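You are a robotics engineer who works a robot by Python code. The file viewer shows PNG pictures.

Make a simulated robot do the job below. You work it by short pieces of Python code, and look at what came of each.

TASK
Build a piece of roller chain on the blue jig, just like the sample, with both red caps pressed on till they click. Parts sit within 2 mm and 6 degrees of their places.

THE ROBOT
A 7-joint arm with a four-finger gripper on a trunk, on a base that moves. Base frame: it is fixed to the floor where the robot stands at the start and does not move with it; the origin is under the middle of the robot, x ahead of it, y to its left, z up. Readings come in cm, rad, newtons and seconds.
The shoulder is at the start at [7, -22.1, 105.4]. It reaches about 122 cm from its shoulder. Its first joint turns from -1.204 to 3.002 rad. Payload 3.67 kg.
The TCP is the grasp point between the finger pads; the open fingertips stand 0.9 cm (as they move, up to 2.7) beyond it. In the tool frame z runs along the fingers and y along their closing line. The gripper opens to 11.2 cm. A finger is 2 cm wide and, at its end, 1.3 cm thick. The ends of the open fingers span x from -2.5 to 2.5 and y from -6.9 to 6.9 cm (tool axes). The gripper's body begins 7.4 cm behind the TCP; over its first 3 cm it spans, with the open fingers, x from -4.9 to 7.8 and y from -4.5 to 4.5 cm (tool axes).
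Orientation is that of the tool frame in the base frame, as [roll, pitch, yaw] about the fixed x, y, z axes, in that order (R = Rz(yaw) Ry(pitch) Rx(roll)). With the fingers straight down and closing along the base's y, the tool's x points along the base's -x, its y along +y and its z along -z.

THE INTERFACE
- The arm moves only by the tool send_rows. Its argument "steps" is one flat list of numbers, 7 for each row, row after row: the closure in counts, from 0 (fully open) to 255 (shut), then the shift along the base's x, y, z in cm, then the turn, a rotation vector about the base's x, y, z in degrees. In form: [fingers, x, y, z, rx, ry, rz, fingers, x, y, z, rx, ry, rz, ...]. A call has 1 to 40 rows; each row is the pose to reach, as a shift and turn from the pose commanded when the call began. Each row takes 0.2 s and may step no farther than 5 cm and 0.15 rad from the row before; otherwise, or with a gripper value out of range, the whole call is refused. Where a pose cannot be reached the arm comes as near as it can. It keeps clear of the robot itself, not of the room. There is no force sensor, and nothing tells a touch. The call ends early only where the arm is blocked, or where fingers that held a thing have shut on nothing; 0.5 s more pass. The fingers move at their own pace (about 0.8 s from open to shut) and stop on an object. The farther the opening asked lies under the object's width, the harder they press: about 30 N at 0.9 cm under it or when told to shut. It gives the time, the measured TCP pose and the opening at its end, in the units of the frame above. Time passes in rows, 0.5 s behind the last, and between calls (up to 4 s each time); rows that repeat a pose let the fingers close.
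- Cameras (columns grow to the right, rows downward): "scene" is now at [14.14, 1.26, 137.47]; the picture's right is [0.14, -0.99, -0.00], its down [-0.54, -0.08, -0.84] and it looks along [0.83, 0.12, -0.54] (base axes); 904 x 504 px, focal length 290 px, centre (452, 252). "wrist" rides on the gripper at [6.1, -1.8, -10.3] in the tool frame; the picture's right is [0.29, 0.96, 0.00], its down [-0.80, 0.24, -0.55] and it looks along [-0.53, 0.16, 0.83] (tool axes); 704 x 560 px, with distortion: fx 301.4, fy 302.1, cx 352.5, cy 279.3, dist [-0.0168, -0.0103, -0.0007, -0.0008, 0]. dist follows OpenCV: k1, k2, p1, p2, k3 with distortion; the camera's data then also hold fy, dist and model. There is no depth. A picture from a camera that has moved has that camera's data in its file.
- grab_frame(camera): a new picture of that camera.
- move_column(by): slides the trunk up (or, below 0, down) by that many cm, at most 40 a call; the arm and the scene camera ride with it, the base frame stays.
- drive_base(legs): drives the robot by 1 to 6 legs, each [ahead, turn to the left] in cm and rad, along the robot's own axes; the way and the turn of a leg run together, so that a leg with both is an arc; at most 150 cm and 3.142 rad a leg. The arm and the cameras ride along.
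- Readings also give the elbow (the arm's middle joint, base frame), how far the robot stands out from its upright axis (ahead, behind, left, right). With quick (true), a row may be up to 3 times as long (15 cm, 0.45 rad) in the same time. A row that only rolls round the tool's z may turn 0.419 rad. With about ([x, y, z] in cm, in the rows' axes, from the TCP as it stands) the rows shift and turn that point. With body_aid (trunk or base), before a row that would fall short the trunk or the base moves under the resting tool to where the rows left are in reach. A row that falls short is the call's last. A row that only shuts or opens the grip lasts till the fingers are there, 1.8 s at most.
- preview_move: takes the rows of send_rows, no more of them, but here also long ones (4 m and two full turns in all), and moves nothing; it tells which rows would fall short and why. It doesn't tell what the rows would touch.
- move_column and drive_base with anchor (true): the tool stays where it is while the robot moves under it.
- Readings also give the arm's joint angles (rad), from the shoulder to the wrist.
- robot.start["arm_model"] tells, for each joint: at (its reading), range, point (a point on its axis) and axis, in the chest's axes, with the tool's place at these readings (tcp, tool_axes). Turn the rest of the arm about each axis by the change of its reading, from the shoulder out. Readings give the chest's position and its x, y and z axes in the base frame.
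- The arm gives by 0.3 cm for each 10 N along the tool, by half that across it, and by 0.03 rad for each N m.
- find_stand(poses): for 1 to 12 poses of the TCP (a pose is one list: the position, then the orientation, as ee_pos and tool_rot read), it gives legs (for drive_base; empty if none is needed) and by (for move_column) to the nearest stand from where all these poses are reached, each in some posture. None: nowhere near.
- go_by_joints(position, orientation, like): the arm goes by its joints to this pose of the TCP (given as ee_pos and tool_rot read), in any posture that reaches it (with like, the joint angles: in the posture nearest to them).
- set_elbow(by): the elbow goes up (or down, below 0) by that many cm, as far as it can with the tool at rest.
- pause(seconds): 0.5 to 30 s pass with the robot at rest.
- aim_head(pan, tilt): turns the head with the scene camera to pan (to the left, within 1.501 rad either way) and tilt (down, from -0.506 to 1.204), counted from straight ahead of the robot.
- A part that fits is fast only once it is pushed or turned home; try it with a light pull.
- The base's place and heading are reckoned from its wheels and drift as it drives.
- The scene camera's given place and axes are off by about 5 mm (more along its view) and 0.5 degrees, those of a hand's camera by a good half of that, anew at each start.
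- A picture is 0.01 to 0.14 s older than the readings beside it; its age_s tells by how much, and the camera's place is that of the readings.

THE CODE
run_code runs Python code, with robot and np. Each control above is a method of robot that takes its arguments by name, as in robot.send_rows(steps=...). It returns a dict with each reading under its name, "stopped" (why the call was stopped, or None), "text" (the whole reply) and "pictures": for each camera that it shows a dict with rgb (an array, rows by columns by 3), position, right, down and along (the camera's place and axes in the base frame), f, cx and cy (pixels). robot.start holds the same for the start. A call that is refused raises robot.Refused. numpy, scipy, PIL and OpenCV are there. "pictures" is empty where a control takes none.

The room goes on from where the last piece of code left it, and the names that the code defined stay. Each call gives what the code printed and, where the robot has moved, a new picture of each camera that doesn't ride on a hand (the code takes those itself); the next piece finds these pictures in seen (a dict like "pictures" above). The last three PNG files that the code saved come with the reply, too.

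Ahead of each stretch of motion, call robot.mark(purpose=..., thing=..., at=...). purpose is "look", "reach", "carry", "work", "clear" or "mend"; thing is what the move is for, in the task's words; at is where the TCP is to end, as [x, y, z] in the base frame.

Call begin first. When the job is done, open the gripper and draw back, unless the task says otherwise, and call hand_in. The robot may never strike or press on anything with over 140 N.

Request:
begin()

```text
The code runs in /workdir/runs/start0.
time: 0.0
ee_pos: [59.31, -43.15, 117.55]
tool_rot: [-3.141, 0.0, -3.142]
gripper_width: 11.2
joint angles: [2.96, -0.044, -0.468, 1.854, 0.133, -1.148, -0.508]
elbow: [19.73, -21.55, 155.77]
trunk travel left (down, up): [-50.2, 33.8]
robot x, y, heading: [0.25, 0.29, -0.005]
stands out: [65.8, 28.0, 30.0, 51.0]
chest position: [0.04, -0.09, 105.54]
chest axes: [[1.0, 0.0, -0.0001], [0.0, 1.0, 0.0003], [0.0001, -0.0003, 1.0]]
head pan, tilt: [0.143, 0.572]
at 0 s; pictures: scene
```

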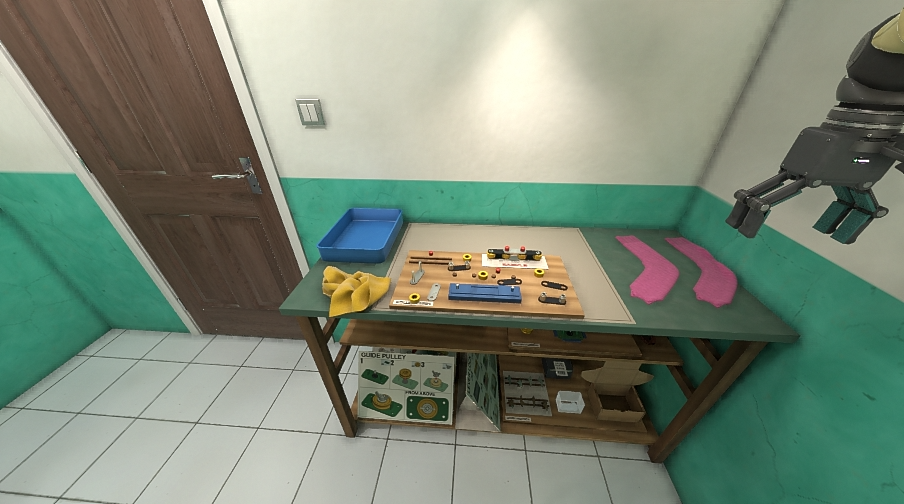

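```python
from PIL import Image
import cv2
s=robot.start
print({k:v for k,v in s.items() if k not in('pictures','text')})
p=s['pictures']['scene']
print({k:v for k,v in p.items() if k!='rgb'})
im=Image.fromarray(p['rgb']).crop((380,220,600,330)).resize((1540,770),Image.BICUBIC); im.save('a.png')
w=robot.grab_frame(camera='wrist')['pictures']['wrist']
print({k:v for k,v in w.items() if k!='rgb'})
Image.fromarray(w['rgb']).save('w.png')
```

```text
{'stopped': None, 'time': 0.0, 'ee_pos': [59.31, -43.15, 117.55], 'tool_rot': [-3.141, 0.0, -3.142], 'gripper_width': 11.2, 'joint angles': [2.96, -0.044, -0.468, 1.854, 0.133, -1.148, -0.508], 'elbow': [19.73, -21.55, 155.77], 'trunk travel left (down, up)': [-50.2, 33.8], 'robot x, y, heading': [0.25, 0.29, -0.005], 'stands out': [65.8, 28.0, 30.0, 51.0], 'chest position': [0.04, -0.09, 105.54], 'chest axes': [[1.0, 0.0, -0.0001], [0.0, 1.0, 0.0003], [0.0001, -0.0003, 1.0]], 'head pan, tilt': [0.143, 0.572], 'arm_model': {'at': [2.96008, -0.04398, -0.46688, 1.85371, 0.13177, -1.14755, -0.50876], 'range': [[-1.15192, 2.96706], [-0.40143, 2.56563], [-2.56563, 2.56563], [0.03491, 2.51327], [-2.86234, 2.86234], [-2.00713, 2.00713], [-3.00197, 3.00197]], 'point': [[6.99, -13.58, 0.01], [6.99, -22.11, 0.02], [9.8, -21.42, 15.35], [19.59, -21.46, 50.6], [33.35, -28.58, 47.6], [59.35, -43.08, 34.21], [59.35, -43.08, 28.71]], 'axis': [[0.0, -1.0, 0.0003], [0.9836, -0.0001, -0.1805], [0.1803, 0.0442, 0.9826], [0.4357, 0.8921, -0.1201], [0.7965, -0.4442, -0.4103], [-0.487, -0.8734, 0.0002], [0.0002, -0.0004, -1.0]], 'slides': [False, False, False, False, False, False, False], 'tcp': [59.35, -43.09, 12.06], 'tool_axes': [[-1.0, 0.0, -0.0002], [0.0, 1.0, -0.0004], [0.0002, -0.0004, -1.0]]}}
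{'position': array([ 14.14,   1.26, 137.47]), 'right': array([ 1.419e-01, -9.899e-01, -4.000e-04]), 'down': array([-0.5362, -0.0766, -0.8406]), 'along': array([ 0.832 ,  0.1195, -0.5417]), 'f': 289.8, 'cx': 452.0, 'cy': 252.0, 'age_s': 0.051}
{'position': array([ 53.19, -45.  , 127.68]), 'right': array([-2.874e-01,  9.578e-01, -7.000e-04]), 'down': array([0.7976, 0.2398, 0.5535]), 'along': array([ 0.5303,  0.1586, -0.8329]), 'f': 301.4, 'cx': 352.5, 'cy': 279.3, 'fy': 302.1, 'dist': array([-0.0168, -0.0103, -0.0007, -0.0008,  0.    ]), 'model': 'radial', 'age_s': 0.033}
at 0 s; pictures: a.png, w.png
```

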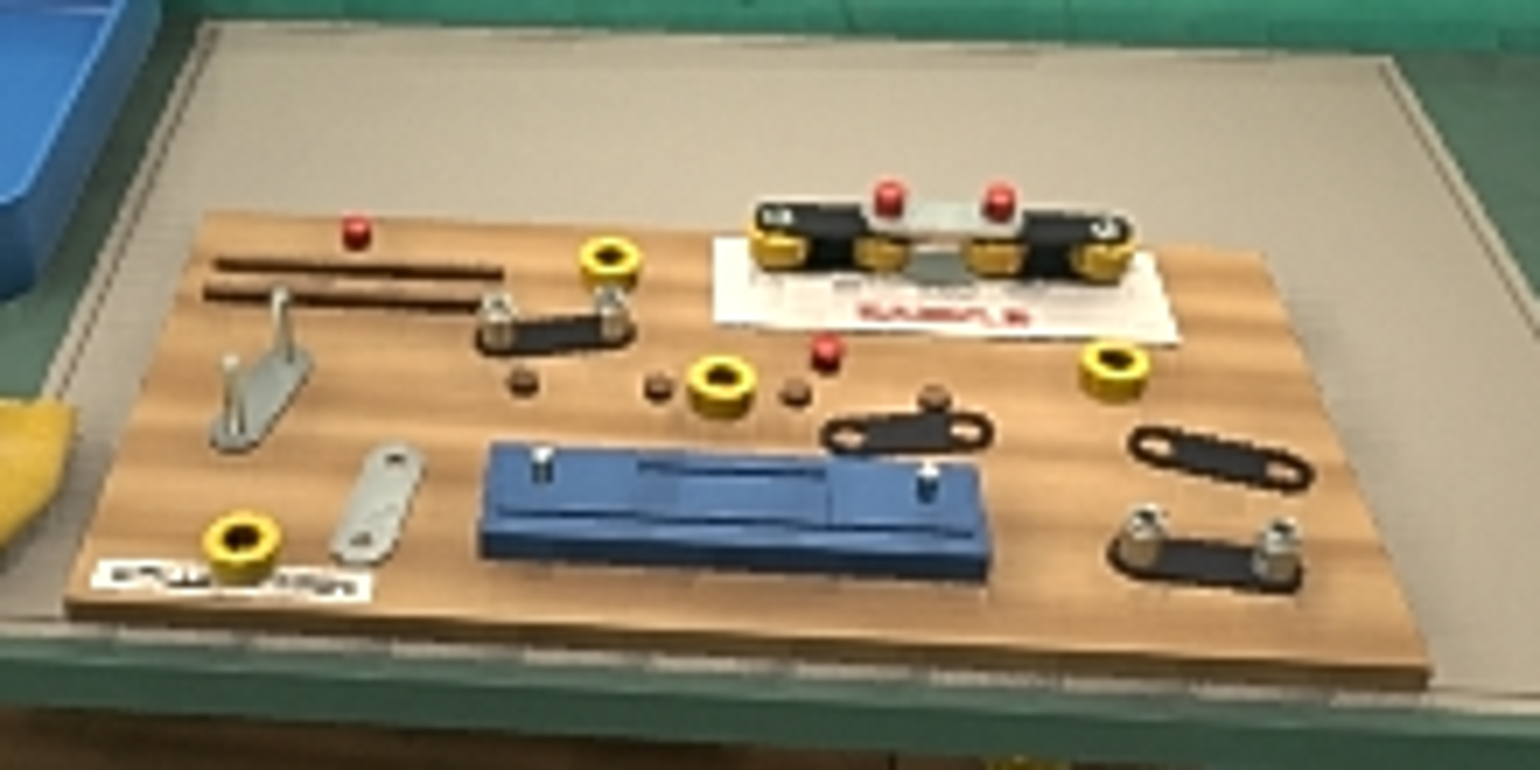

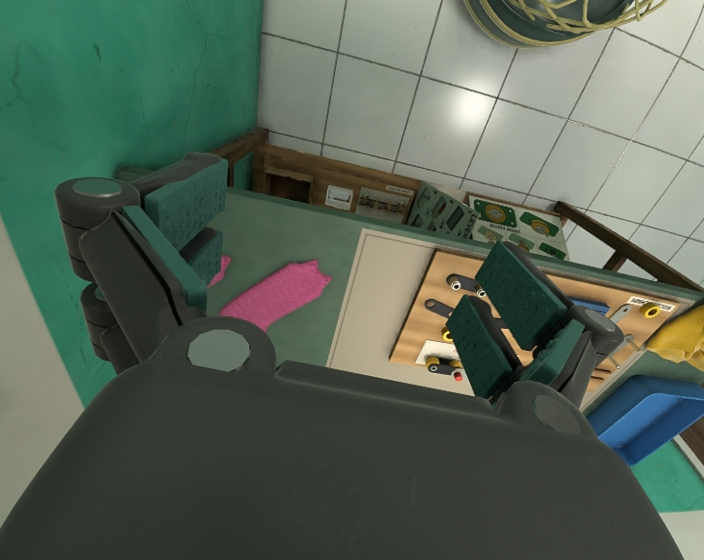

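```python
from scipy.spatial.transform import Rotation as Rot
def camR(p): 
    M=np.array([p['right'],p['down'],p['along']],float).T
    U,S,Vt=np.linalg.svd(M); return U@Vt
def Kd(p):
    K=np.array([[p['f'],0,p['cx']],[0,p.get('fy',p['f']),p['cy']],[0,0,1.]])
    return K,np.array(p.get('dist',np.zeros(5)),float)
def ray(p,u,v):
    K,d=Kd(p)
    x=cv2.undistortPoints(np.array([[[u,v]]],float),K,d)[0,0]
    r=camR(p)@np.array([x[0],x[1],1.]); return np.array(p['position'],float),r/np.linalg.norm(r)
def onz(p,u,v,z):
    o,r=ray(p,u,v); return o+r*(z-o[2])/r[2]
def proj(p,X):
    X=np.atleast_2d(np.array(X,float)); K,d=Kd(p)
    Xc=(X-p['position'])@camR(p)
    return cv2.projectPoints(Xc,np.zeros(3),np.zeros(3),K,d)[0][:,0,:]
def tri(obs):
    A=np.zeros((3,3));b=np.zeros(3)
    for p,u,v in obs:
        o,r=ray(p,u,v);M=np.eye(3)-np.outer(r,r);A+=M;b+=M@o
    X=np.linalg.solve(A,b)
    return X,[np.round(proj(p,X)[0]-[u,v],1) for p,u,v in obs]
def zoom(p,box,s,name,grid=10):
    x0,y0,x1,y1=box
    rgb=p['rgb'] if isinstance(p,dict) else p
    im=cv2.resize(np.ascontiguousarray(rgb[y0:y1,x0:x1]),None,fx=s,fy=s,interpolation=cv2.INTER_CUBIC)
    if grid:
        for x in range((x0//grid+1)*grid,x1,grid):
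            X=int((x-x0+.5)*s); cv2.line(im,(X,0),(X,8),(255,0,255),1); cv2.putText(im,str(x),(X-12,20),0,.38,(255,0,255),1)
        for y in range((y0//grid+1)*grid,y1,grid):
            Y=int((y-y0+.5)*s); cv2.line(im,(0,Y),(8,Y),(255,0,255),1); cv2.putText(im,str(y),(10,Y+4),0,.38,(255,0,255),1)
    Image.fromarray(im).save(name)
np.set_printoptions(precision=2,suppress=True)
S0=p;W0=w
zoom(w,(380,230,704,400),5,'a.png',20)
print(tri([(S0,583.8,315.5),(W0,437,250.5)]))
print(tri([(S0,560.3,255.7),(W0,390.5,359)]))
print(tri([(S0,414,296.3),(W0,651,311)]))
print(tri([(S0,522.5,248),(W0,458.5,377)]))
```

```text
(array([ 71.99, -24.66,  83.39]), [array([0.3, 0.5]), array([0.2, 0.8])])
(array([ 98.34, -23.01,  84.13]), [array([0.3, 1. ]), array([0.3, 1.6])])
(array([71.27, 19.79, 84.87]), [array([0.2, 0.7]), array([0.4, 1.1])])
(array([95.13, -9.95, 88.12]), [array([0.1, 0.6]), array([0.2, 1. ])])
at 0 s; pictures: a.png
```

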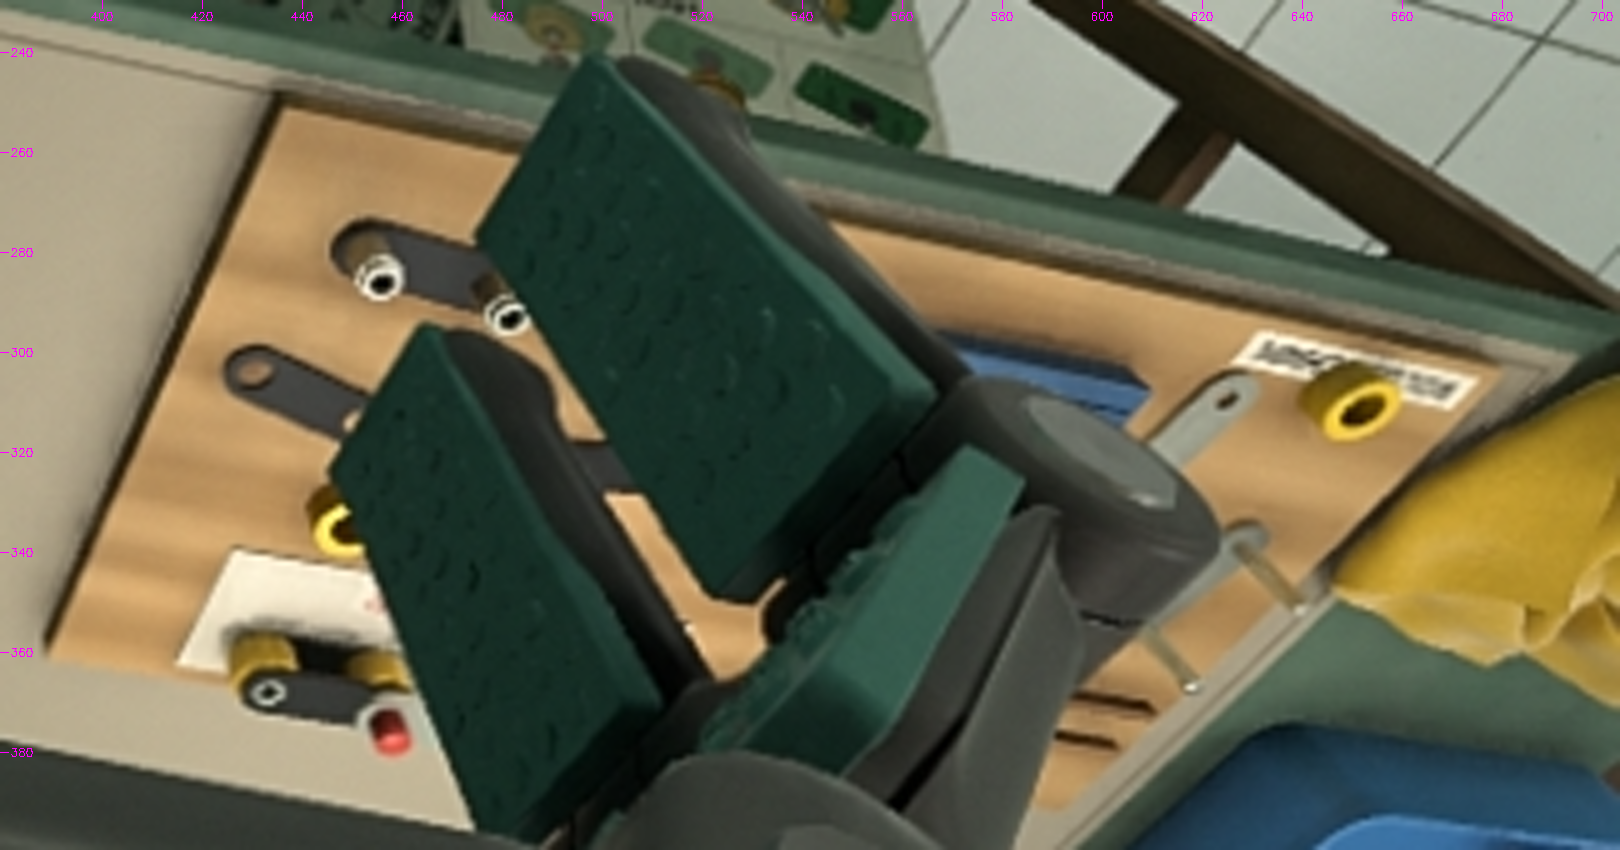

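```python
def sc(X,Y,z): return onz(S0,380+X/7-.5,220+Y/7-.5,z)
zb=83.5
for n,(X,Y,h) in dict(jigFL=(480,530,2),jigFR=(990,552,2),jigBL=(493,445,2),jigBR=(977,463,2),pegL=(542,455,3),pegR=(928,472,3),
  pinA=(232,435,.3),pinB=(288,362,.3),outA=(360,542,.3),outB=(395,458,.3),r1=(242,535,1.5),r2=(610,255,1.5),r3=(720,375,1.5),r4=(1115,360,1.5),
  b1a=(500,338,.3),b1b=(610,330,.3),b2a=(1138,558,.3),b2b=(1275,570,.3),p1a=(848,437,.3),p1b=(967,430,.3),p2a=(1157,443,.3),p2b=(1285,472,.3),c1=(356,232,.8),c2=(826,353,.8),
  s1=(778,215,2.6),s2=(889,190,4.5),s3=(1000,193,4.5),s4=(1105,226,2.6),k1=(522,380,.5),k4=(934,398,.5),edge=(700,665,-2)).items(): print(n,sc(X,Y,zb+h))
print(robot.find_stand(poses=[[72,20,85,np.pi,0,np.pi],[95,17,85,np.pi,0,np.pi],[75,-20,85,np.pi,0,np.pi/2],[75,0,85,np.pi,0,np.pi/2],[75,0,85,np.pi,0,-np.pi/2],[88,8,85,np.pi,0,-np.pi/2]]))
print(robot.start['text'])
```

```text
jigFL [72.59 10.73 85.5 ]
jigFR [74.09 -8.59 85.5 ]
jigBL [77.77 11.   85.5 ]
jigBR [79.38 -8.37 85.5 ]
pegL [76.2  8.8 86.5]
pegR [77.3  -6.26 86.5 ]
pinA [78.95 22.31 83.8 ]
pinB [84.32 21.16 83.8 ]
outA [73.13 15.6  83.8 ]
outB [78.43 15.22 83.8 ]
r1 [71.56 19.88 85.  ]
r2 [93.06  7.75 85.  ]
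r3 [84.46  2.15 85.  ]
r4 [ 87.96 -14.74  85.  ]
b1a [87.44 12.13 83.8 ]
b1b [88.75  7.29 83.8 ]
b2a [ 76.51 -14.6   83.8 ]
b2b [ 76.56 -19.77  83.8 ]
p1a [82.49 -3.4  83.8 ]
p1b [83.68 -8.38 83.8 ]
p2a [ 83.92 -16.22  83.8 ]
p2b [ 82.72 -21.2   83.8 ]
c1 [94.38 20.17 84.3 ]
c2 [87.67 -2.38 84.3 ]
s1 [95.93  0.11 86.1 ]
s2 [95.8  -4.87 88.  ]
s3 [96.26 -9.95 88.  ]
s4 [ 97.13 -15.07  86.1 ]
k1 [84.22 10.69 84.  ]
k4 [85.46 -7.04 84.  ]
edge [70.64  1.96 81.5 ]
{'stopped': None, 'text': 'legs: [[0.0, 0.464], [16.77, 0.0], [0.0, -0.464]]\nby: 0.0', 'legs': [[0.0, 0.464], [16.77, 0.0], [0.0, -0.464]], 'by': 0.0, 'pictures': {}}
time: 0.0
ee_pos: [59.31, -43.15, 117.55]
tool_rot: [-3.141, 0.0, -3.142]
gripper_width: 11.2
joint angles: [2.96, -0.044, -0.468, 1.854, 0.133, -1.148, -0.508]
elbow: [19.73, -21.55, 155.77]
trunk travel left (down, up): [-50.2, 33.8]
robot x, y, heading: [0.25, 0.29, -0.005]
stands out: [65.8, 28.0, 30.0, 51.0]
chest position: [0.04, -0.09, 105.54]
chest axes: [[1.0, 0.0, -0.0001], [0.0, 1.0, 0.0003], [0.0001, -0.0003, 1.0]]
head pan, tilt: [0.143, 0.572]
at 0 s; pictures: scene
```

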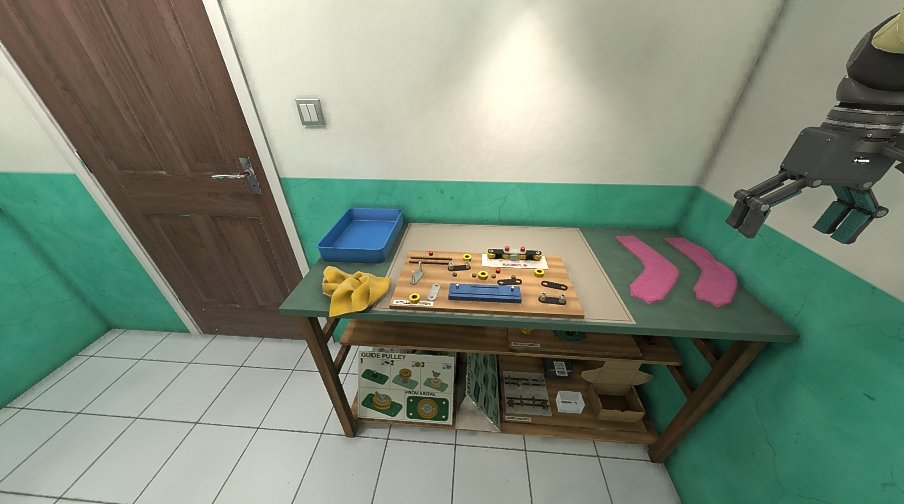

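```python
robot.mark(purpose="reach",thing="chain parts on the board",at=[86.3,-43.1,117.5])
r=robot.drive_base(legs=[[27,0]])
print(r['text'])
S1=robot.grab_frame(camera='scene')['pictures']['scene']
g=robot.grab_frame(camera='wrist'); print(g.keys(), g['text'])
W1=g['pictures']['wrist']
print({k:v for k,v in S1.items() if k!='rgb'})
c=proj(S1,[[70,25,83.5],[72,-25,83.5],[98,-23,83.5],[95,26,83.5]]);print(c)
x0,y0=(c.min(0)-[10,25]).astype(int);x1,y1=(c.max(0)+10).astype(int)
zoom(S1,(x0,y0,x1,y1),6,'a.png',20)
Image.fromarray(W1['rgb']).save('w.png')
```

```text
time: 2.0
ee_pos: [86.44, -42.92, 117.46]
tool_rot: [-3.141, -0.001, -3.138]
gripper_width: 11.2
joint angles: [2.96, -0.044, -0.468, 1.854, 0.131, -1.148, -0.508]
elbow: [46.54, -21.19, 155.95]
trunk travel left (down, up): [-50.2, 33.8]
robot x, y, heading: [26.46, -0.17, 0.003]
stands out: [65.7, 28.0, 30.0, 51.0]
chest position: [26.8, -0.04, 105.52]
chest axes: [[1.0, 0.0039, 0.0007], [-0.0039, 1.0, 0.0002], [-0.0007, -0.0002, 1.0]]
head pan, tilt: [0.143, 0.572]
dict_keys(['stopped', 'text', 'taken', 'pictures']) taken
{'position': array([ 40.93,   1.37, 137.49]), 'right': array([ 0.15, -0.99, -0.  ]), 'down': array([-0.54, -0.08, -0.84]), 'along': array([ 0.83,  0.12, -0.54]), 'f': 289.8, 'cx': 452.0, 'cy': 252.0, 'age_s': 0.038}
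[[353.51 396.07]
 [623.25 424.54]
 [579.54 317.99]
 [390.16 306.52]]
at 2 s; pictures: scene, a.png, w.png
```

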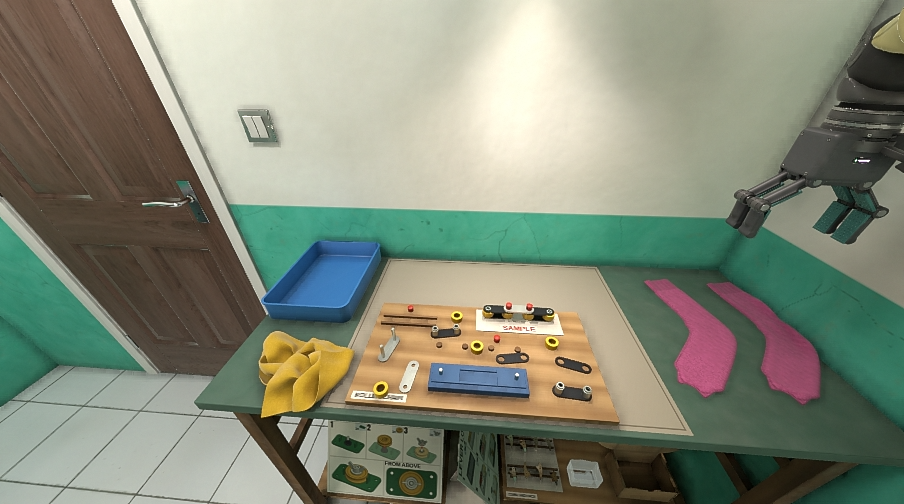

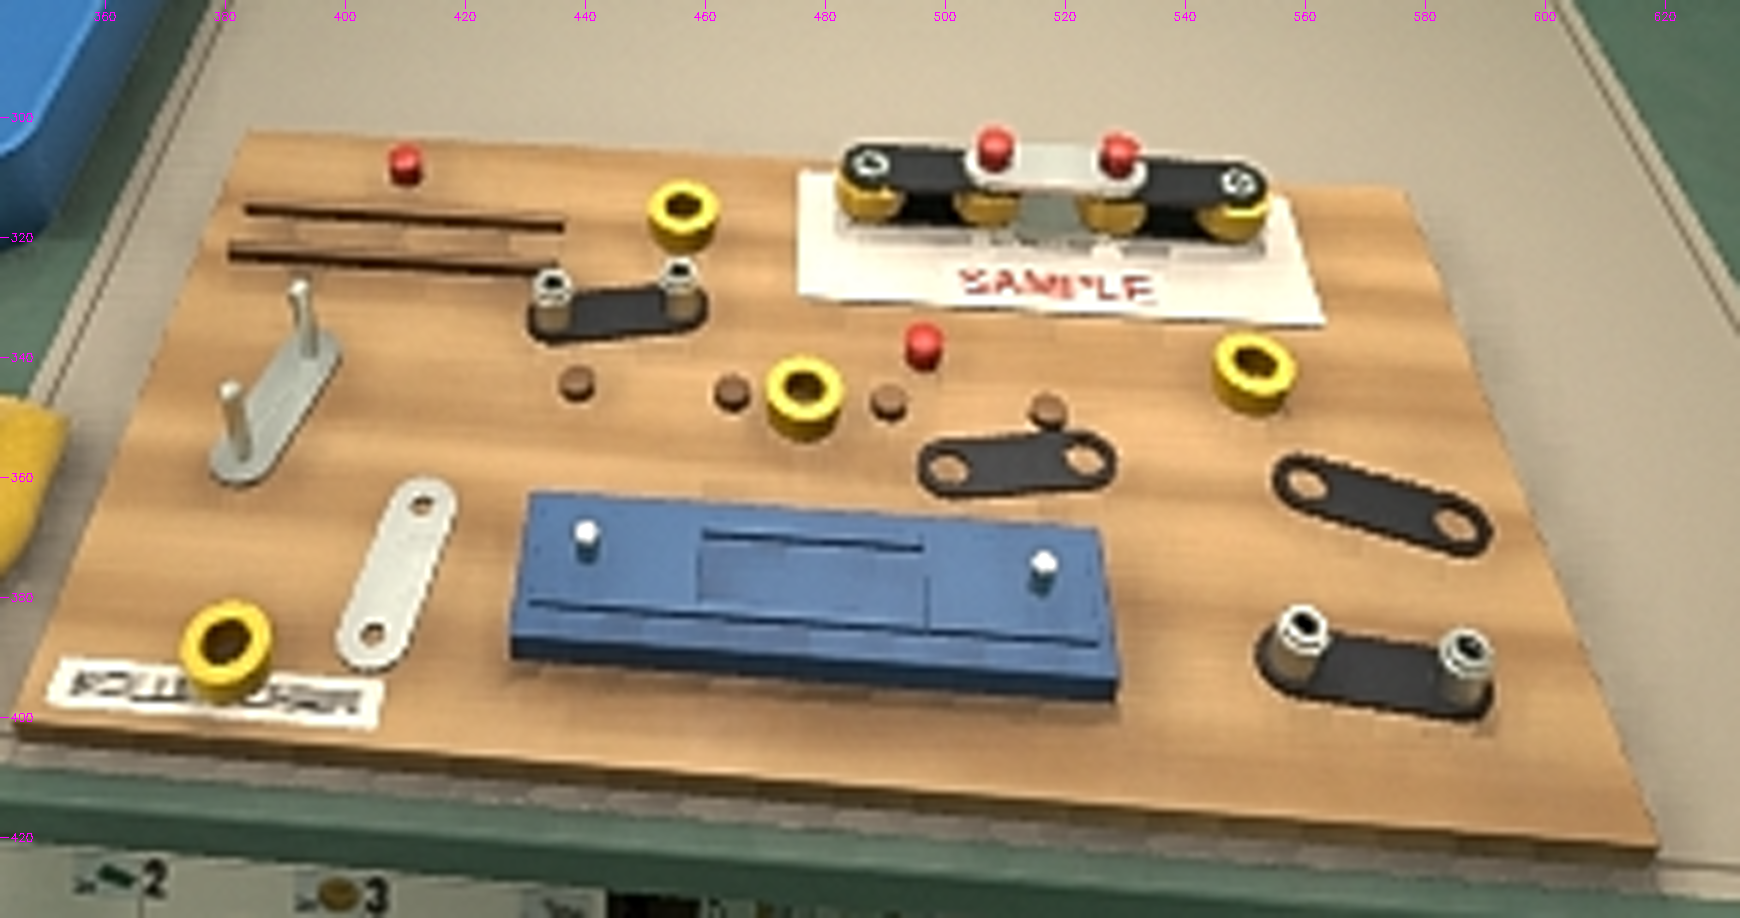

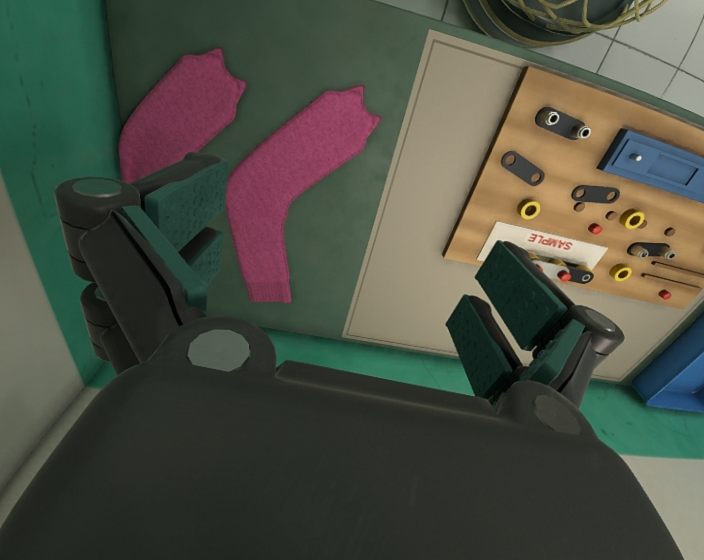

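```python
import pickle
np.set_printoptions(precision=3,suppress=True,linewidth=160)
def Rdown(a):  # fingers down, tool x at azimuth a (deg)
    a=np.radians(a); x=np.array([np.cos(a),np.sin(a),0]); z=np.array([0,0,-1.]); return np.array([x,np.cross(z,x),z]).T
def Rrpy(e): return Rot.from_euler('xyz',e).as_matrix()
def azi(R): return np.degrees(np.arctan2(R[1,0],R[0,0]))%360
last=r
C=dict(p=np.array(r['ee_pos'],float),R=Rrpy(r['tool_rot']),g=0.)
V=[]
def snap(tag=''):
    p=robot.grab_frame(camera='wrist')['pictures']['wrist']
    p=dict(p); p.update(ee=np.array(last['ee_pos'],float),eR=Rrpy(last['tool_rot']),cp=C['p'].copy(),cR=C['R'].copy(),g=C['g'],wd=last['gripper_width'],tag=tag,q=last['joint angles'],chest=last['chest position'],chestax=last['chest axes'])
    V.append(p); return p
def mkrows(P,Rs,G):
    st=[]
    for p_,R_,g_ in zip(P,Rs,G):
        st+=[float(np.clip(round(g_),0,255))]+list(map(float,p_-C['p']))+list(map(float,np.degrees(Rot.from_matrix(R_@C['R'].T).as_rotvec())))
    return st
def send(P,Rs,G,preview=False):
    global last
    st=mkrows(P,Rs,G)
    if preview: return robot.preview_move(steps=st)['text']
    last=robot.send_rows(steps=st)
    C.update(p=np.array(P[-1],float),R=Rs[-1],g=float(round(G[-1])))
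    eR=Rrpy(last['tool_rot'])
    print('rows',len(P),'t',last['time'],'stopped',last['stopped'],'| cmd',C['p'],'ee',last['ee_pos'],'d',np.array(last['ee_pos'])-C['p'],'rot err deg',np.degrees(Rot.from_matrix(eR@C['R'].T).as_rotvec()),'az %.2f'%azi(eR),'g',C['g'],'w',last['gripper_width'],'q',last['joint angles'])
    return last
def path(pts,R=None,g=None,vmax=3.6,acc=1.2,rad=2.5,rspan=(0,1),gspan=(0,1),nmin=2,vend=None):
    pts=[C['p'].copy()]+[np.array(q,float) for q in pts]
    dense=[pts[0]]
    for i in range(1,len(pts)-1):
        a,b,c=pts[i-1],pts[i],pts[i+1]
        la,lc=np.linalg.norm(b-a),np.linalg.norm(c-b)
        ra=min(rad,la*(.6 if i==1 else .5)); rc=min(rad,lc*(.6 if i==len(pts)-2 else .5))
        A=b+(a-b)/la*ra; Cc=b+(c-b)/lc*rc
        for t in np.linspace(0,1,12): dense.append((1-t)**2*A+2*t*(1-t)*b+t*t*Cc)
    dense.append(pts[-1]); dense=np.array(dense)
    s=np.r_[0,np.cumsum(np.linalg.norm(np.diff(dense,axis=0),axis=1)+1e-9)]; L=s[-1]
    R=C['R'] if R is None else R; g=C['g'] if g is None else g
    rv=Rot.from_matrix(R@C['R'].T).as_rotvec()
    n=max(nmin,int(np.ceil(max(1.5*L/vmax,np.sqrt(6*L/acc/1.5)))))
    sm=lambda t:t*t*(3-2*t)
    while True:
        t=np.arange(1,n+1)/n; u=sm(t)
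        P=np.array([np.interp(u*L,s,dense[:,k]) for k in range(3)]).T
        tt=np.linspace(0,1,501); t0,t1=np.interp(rspan,sm(tt),tt)
        fr=sm(np.clip((t-t0)/(t1-t0),0,1))
        if np.max(np.abs(np.diff(np.r_[0,fr])))*np.linalg.norm(rv)<0.14: break
        n+=1
    Rs=[Rot.from_rotvec(rv*f).as_matrix()@C['R'] for f in fr]
    G=C['g']+(g-C['g'])*np.clip((u-gspan[0])/(gspan[1]-gspan[0]),0,1)
    return list(P),Rs,list(G)
def go(pts,preview=False,**k): return send(*path(pts,**k),preview=preview)
w1=snap('stand')
print(w1['eR'].T@(w1['position']-w1['ee']), w1['eR'].T@camR(w1), np.abs(w1['rgb'].astype(float)-W1['rgb']).mean(), w1['position'],W1['position'])
def sc1(X,Y,z): return onz(S1,x0+X/6-.5,y0+Y/6-.5,z)
for n,(X,Y,h) in dict(pegL=(587,532,2.5),pegR=(1044,563,2.5),pinA=(240,455,.3),pinB=(311,353,.3),outA=(372,633,.3),outB=(422,502,.3)).items(): print(n,sc1(X,Y,zb+h))
print(go([[83,-13,99]],R=Rdown(175),preview=True))
for P_,a in [([81.5,21.7,86],168),([77,1,87],94),([77,1,87],274),([76.5,-17,86],90),([94,20,86],94),([77,1,87],184),([77,1,87],4)]:
    print(P_,a,send([np.array(P_)],[Rdown(a)],[0],preview=True))
```

```text
[  6.267  -1.834 -10.313] [[ 0.289 -0.796 -0.531]
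 [ 0.957  0.24   0.161]
 [-0.001 -0.555  0.832]] 12.51517941693723 [ 80.19 -44.77 127.78] [ 80.19 -44.77 127.78]
pegL [76.567  9.006 86.   ]
pegR [77.623 -6.144 86.   ]
pinA [79.387 22.469 83.8  ]
pinB [84.299 21.361 83.8  ]
outA [73.301 15.713 83.8  ]
outB [78.427 15.367 83.8  ]
every row is in reach
[81.5, 21.7, 86] 168 would fall short: row 1 (row 1: the arm would meet the robot's body; short by 54.3 cm and 0.157 rad; another posture of the arm reaches the last pose; with body_aid the robot looks for a place from which the rows are in reach)
[77, 1, 87] 94 would fall short: row 1 (row 1: the arm would meet the robot's body; short by 35.3 cm and 0.977 rad; another posture of the arm reaches the last pose; with body_aid the robot looks for a place from which the rows are in reach)
[77, 1, 87] 274 would fall short: row 1 (row 1: the arm would meet the robot's body; short by 35.0 cm and 1.065 rad; another posture of the arm reaches the last pose; with body_aid the robot looks for a place from which the rows are in reach)
[76.5, -17, 86] 90 every row is in reach
[94, 20, 86] 94 every row is in reach
[77, 1, 87] 184 would fall short: row 1 (row 1: the arm would meet the robot's body; short by 35.0 cm and 0.035 rad; another posture of the arm reaches the last pose; with body_aid the robot looks for a place from which the rows are in reach)
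[77, 1, 87] 4 would fall short: row 1 (row 1: the arm would meet the robot's body; short by 35.2 cm and 1.99 rad; another posture of the arm reaches the last pose; with body_aid the robot looks for a place from which the rows are in reach)
at 2 s; pictures: scene
```

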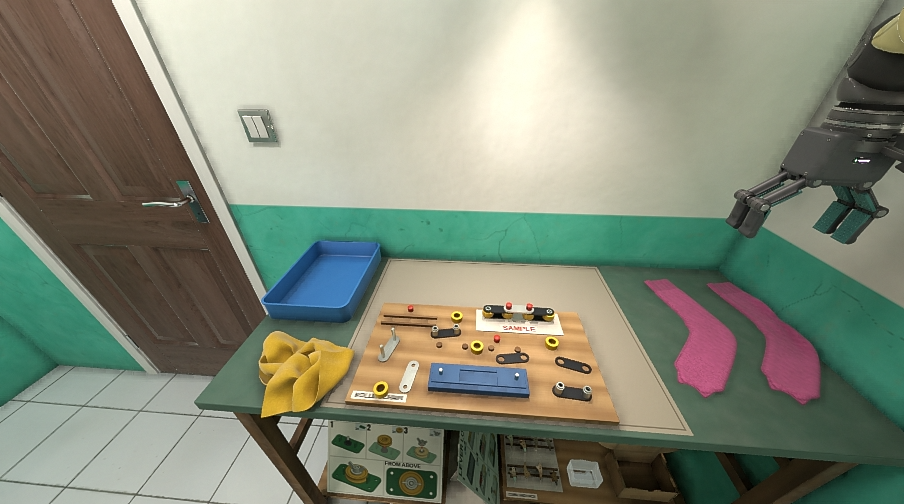

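```python
def pv(L):
    return send([np.array(l[:3],float) for l in L],[Rdown(l[3]) for l in L],[0]*len(L),preview=True)
print(pv([[83,-13,99,175],[82,4,95,172],[81.5,21.7,91,168],[81.5,21.7,86,168],[81.5,21.7,91,168],[77,1,91,94],[77,1,87,94],[76.5,-17,90,90],[77,-4,90,94],[88,10,90,105],[77,6,90,94],[71.5,20,87,140]]))
print(pv([[90,-13,99,175],[88,4,95,172],[81.5,21.7,91,168],[81.5,21.7,86,168],[81.5,21.7,91,168],[77,1,91,94],[77,1,87,94],[76.5,-17,90,90],[77,-4,90,94],[88,10,90,105],[77,6,90,94],[71.5,20,87,140]]))
print(pv([[100,-13,99,175],[100,10,95,172],[81.5,21.7,91,168],[81.5,21.7,86,168],[81.5,21.7,91,168],[77,1,91,94],[77,1,87,94],[76.5,-17,90,90],[77,-4,90,94],[88,10,90,105],[77,6,90,94],[71.5,20,87,140]]))
a=[robot.grab_frame(camera='wrist')['pictures']['wrist']['rgb'].astype(float) for i in range(3)]
print([x.mean() for x in a],W1['rgb'].mean(),w1['rgb'].mean(),np.abs(a[0]-a[1]).mean(),np.abs(a[1]-a[2]).mean())
Image.fromarray(np.hstack([W1['rgb'],w1['rgb']])).save('w.png')
```

```text
every row is in reach
every row is in reach
every row is in reach
[np.float64(85.1110482616342), np.float64(83.17430245535714), np.float64(80.83421097132035)] 74.30870366612554 86.82359391910173 2.0018246076839827 2.3789442978896105
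at 2 s; pictures: scene, w.png
```

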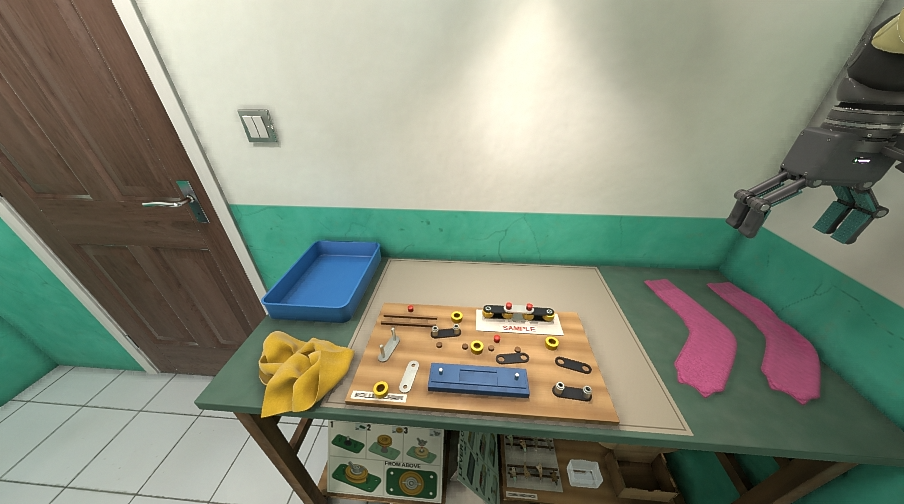

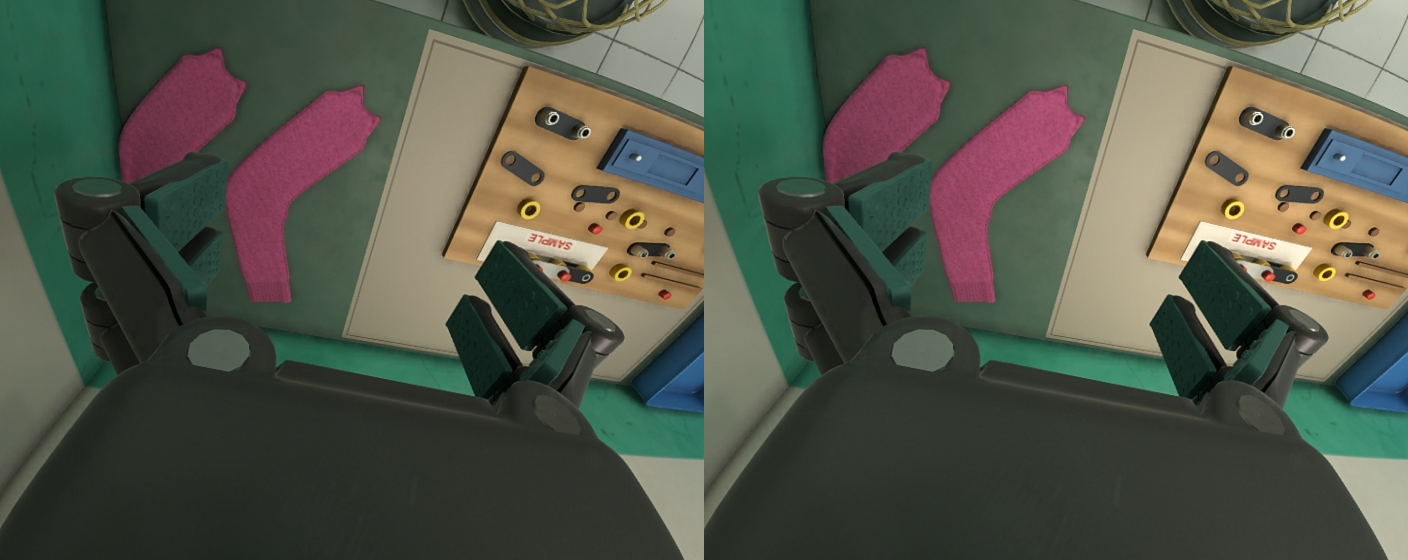

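```python
robot.mark(purpose="reach",thing="grey link with two pins",at=[81.8,21.9,86.3])
go([[84,-10,97]],R=Rdown(175),vmax=4.6)
p=snap('way1')
zoom(p,(0,0,704,420),2.5,'w.png',50)
print(p['eR'].T@(p['position']-p['ee']), last['text'])
```

```text
rows 13 t 5.1 stopped None | cmd [ 84. -10.  97.] ee [83.93, -10.07, 96.95] d [-0.07 -0.07 -0.05] rot err deg [0.039 0.054 0.21 ] az 175.21 g 0.0 w 11.2 q [2.882, -0.19, 0.148, 2.171, 0.229, -0.696, 0.103]
[  6.208  -1.717 -10.225] time: 5.1
ee_pos: [83.93, -10.07, 96.95]
tool_rot: [3.141, -0.001, 3.058]
gripper_width: 11.2
joint angles: [2.882, -0.19, 0.148, 2.171, 0.229, -0.696, 0.103]
elbow: [50.53, -11.48, 153.86]
joints allow a turn about the tool's z of: [0.349, -4.363]
trunk travel left (down, up): [-50.2, 33.8]
robot x, y, heading: [26.92, -0.05, 0.004]
stands out: [62.7, 28.0, 30.0, 30.0]
chest position: [26.81, -0.02, 105.49]
chest axes: [[1.0, 0.0039, -0.0001], [-0.0039, 1.0, 0.0001], [0.0001, -0.0001, 1.0]]
head pan, tilt: [0.143, 0.572]
at 5 s; pictures: scene, w.png
```

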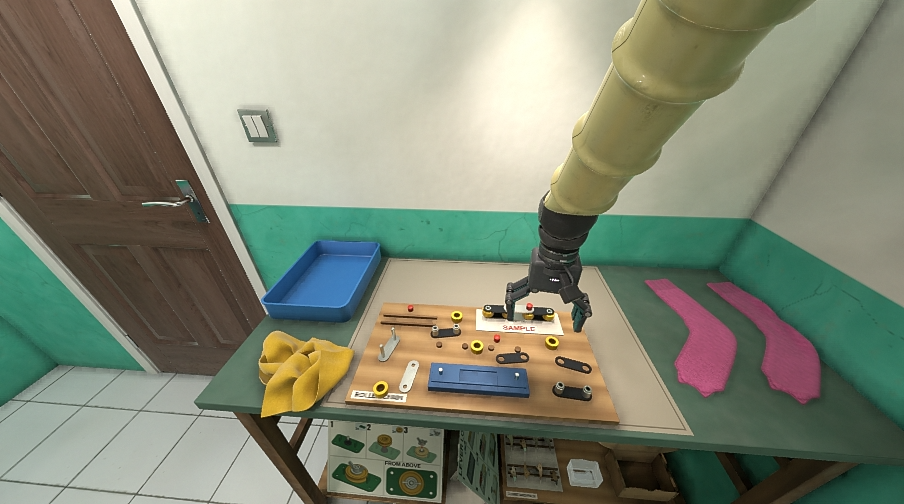

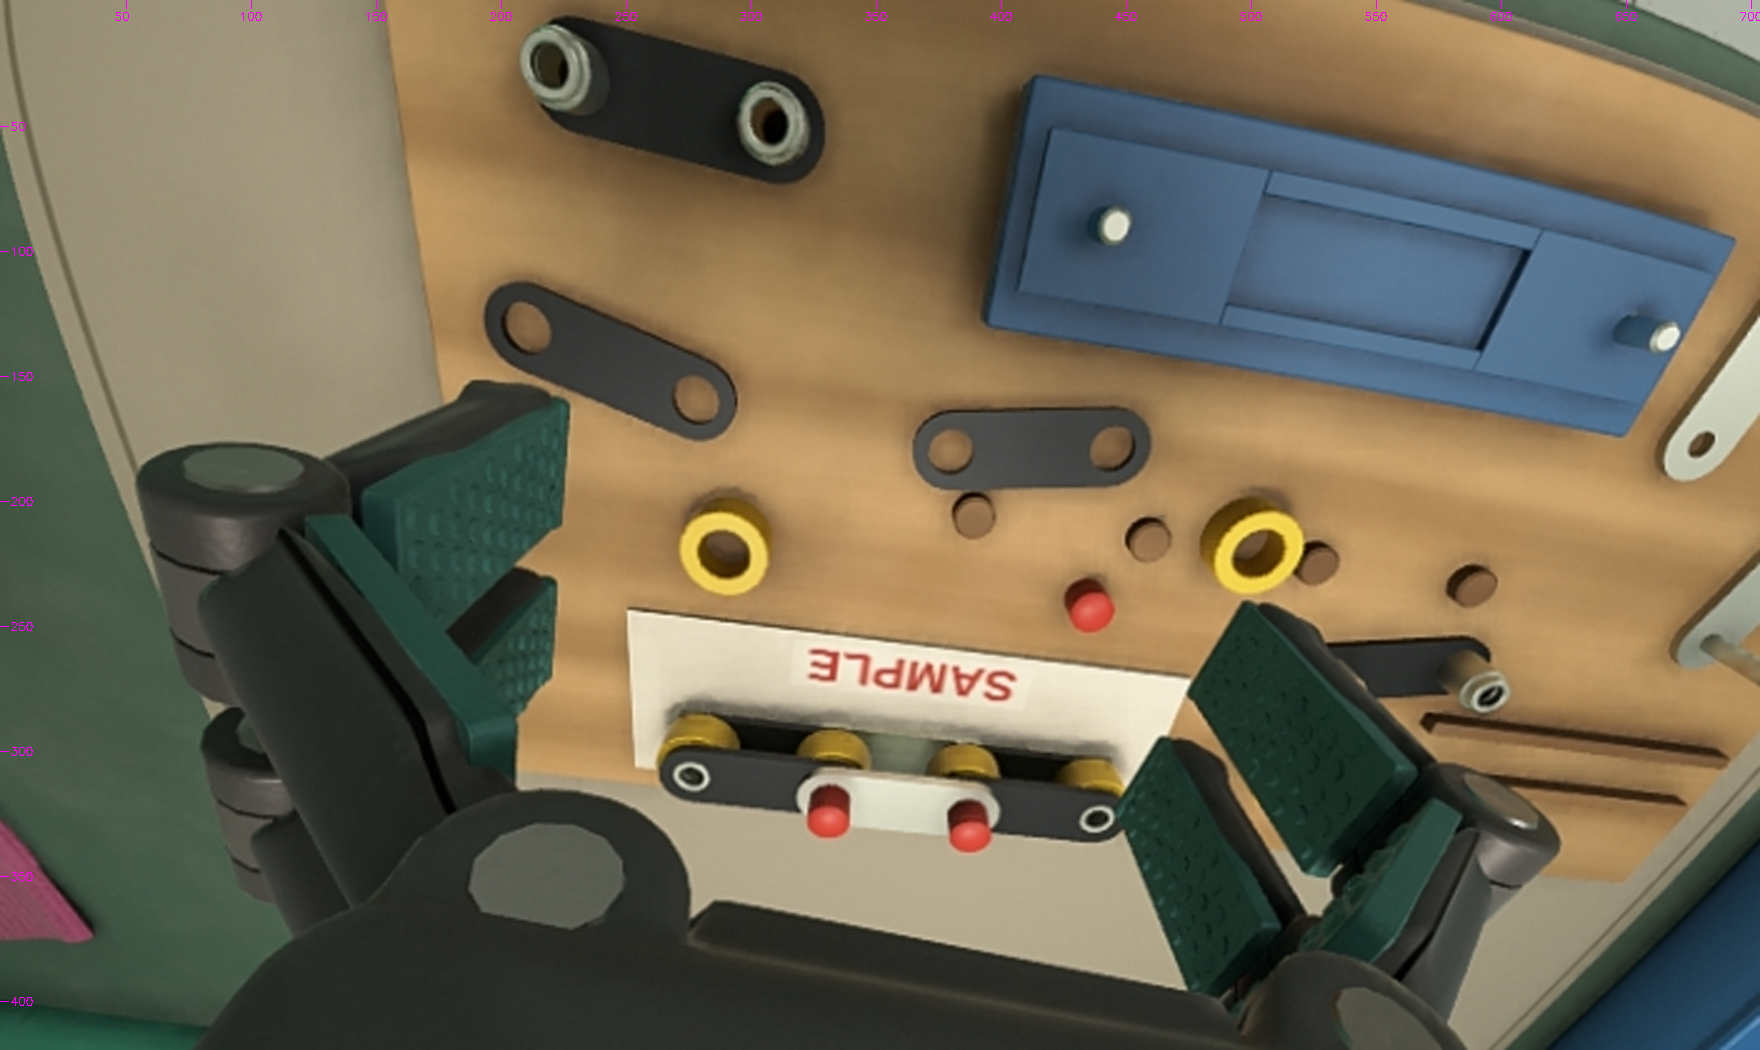

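```python
zoom(p,(250,270,460,350),8,'a.png',10)
zoom(p,(385,20,704,190),5,'b.png',20)
zoom(p,(180,0,340,250),5,'c.png',20)
print(go([[81,3,93]],R=Rdown(172),preview=True))
print(pv([[81,3,93,172],[81.5,21.7,91,168],[81.5,21.7,86,168],[81.5,21.7,91,168],[77,1,91,94],[77,1,87,94],[76.5,-17,90,90],[77,-4,90,94],[88,10,90,105],[77,6,90,94],[71.5,20,87,140]]))
```

```text
every row is in reach
every row is in reach
at 5 s; pictures: scene, a.png, b.png, c.png
```

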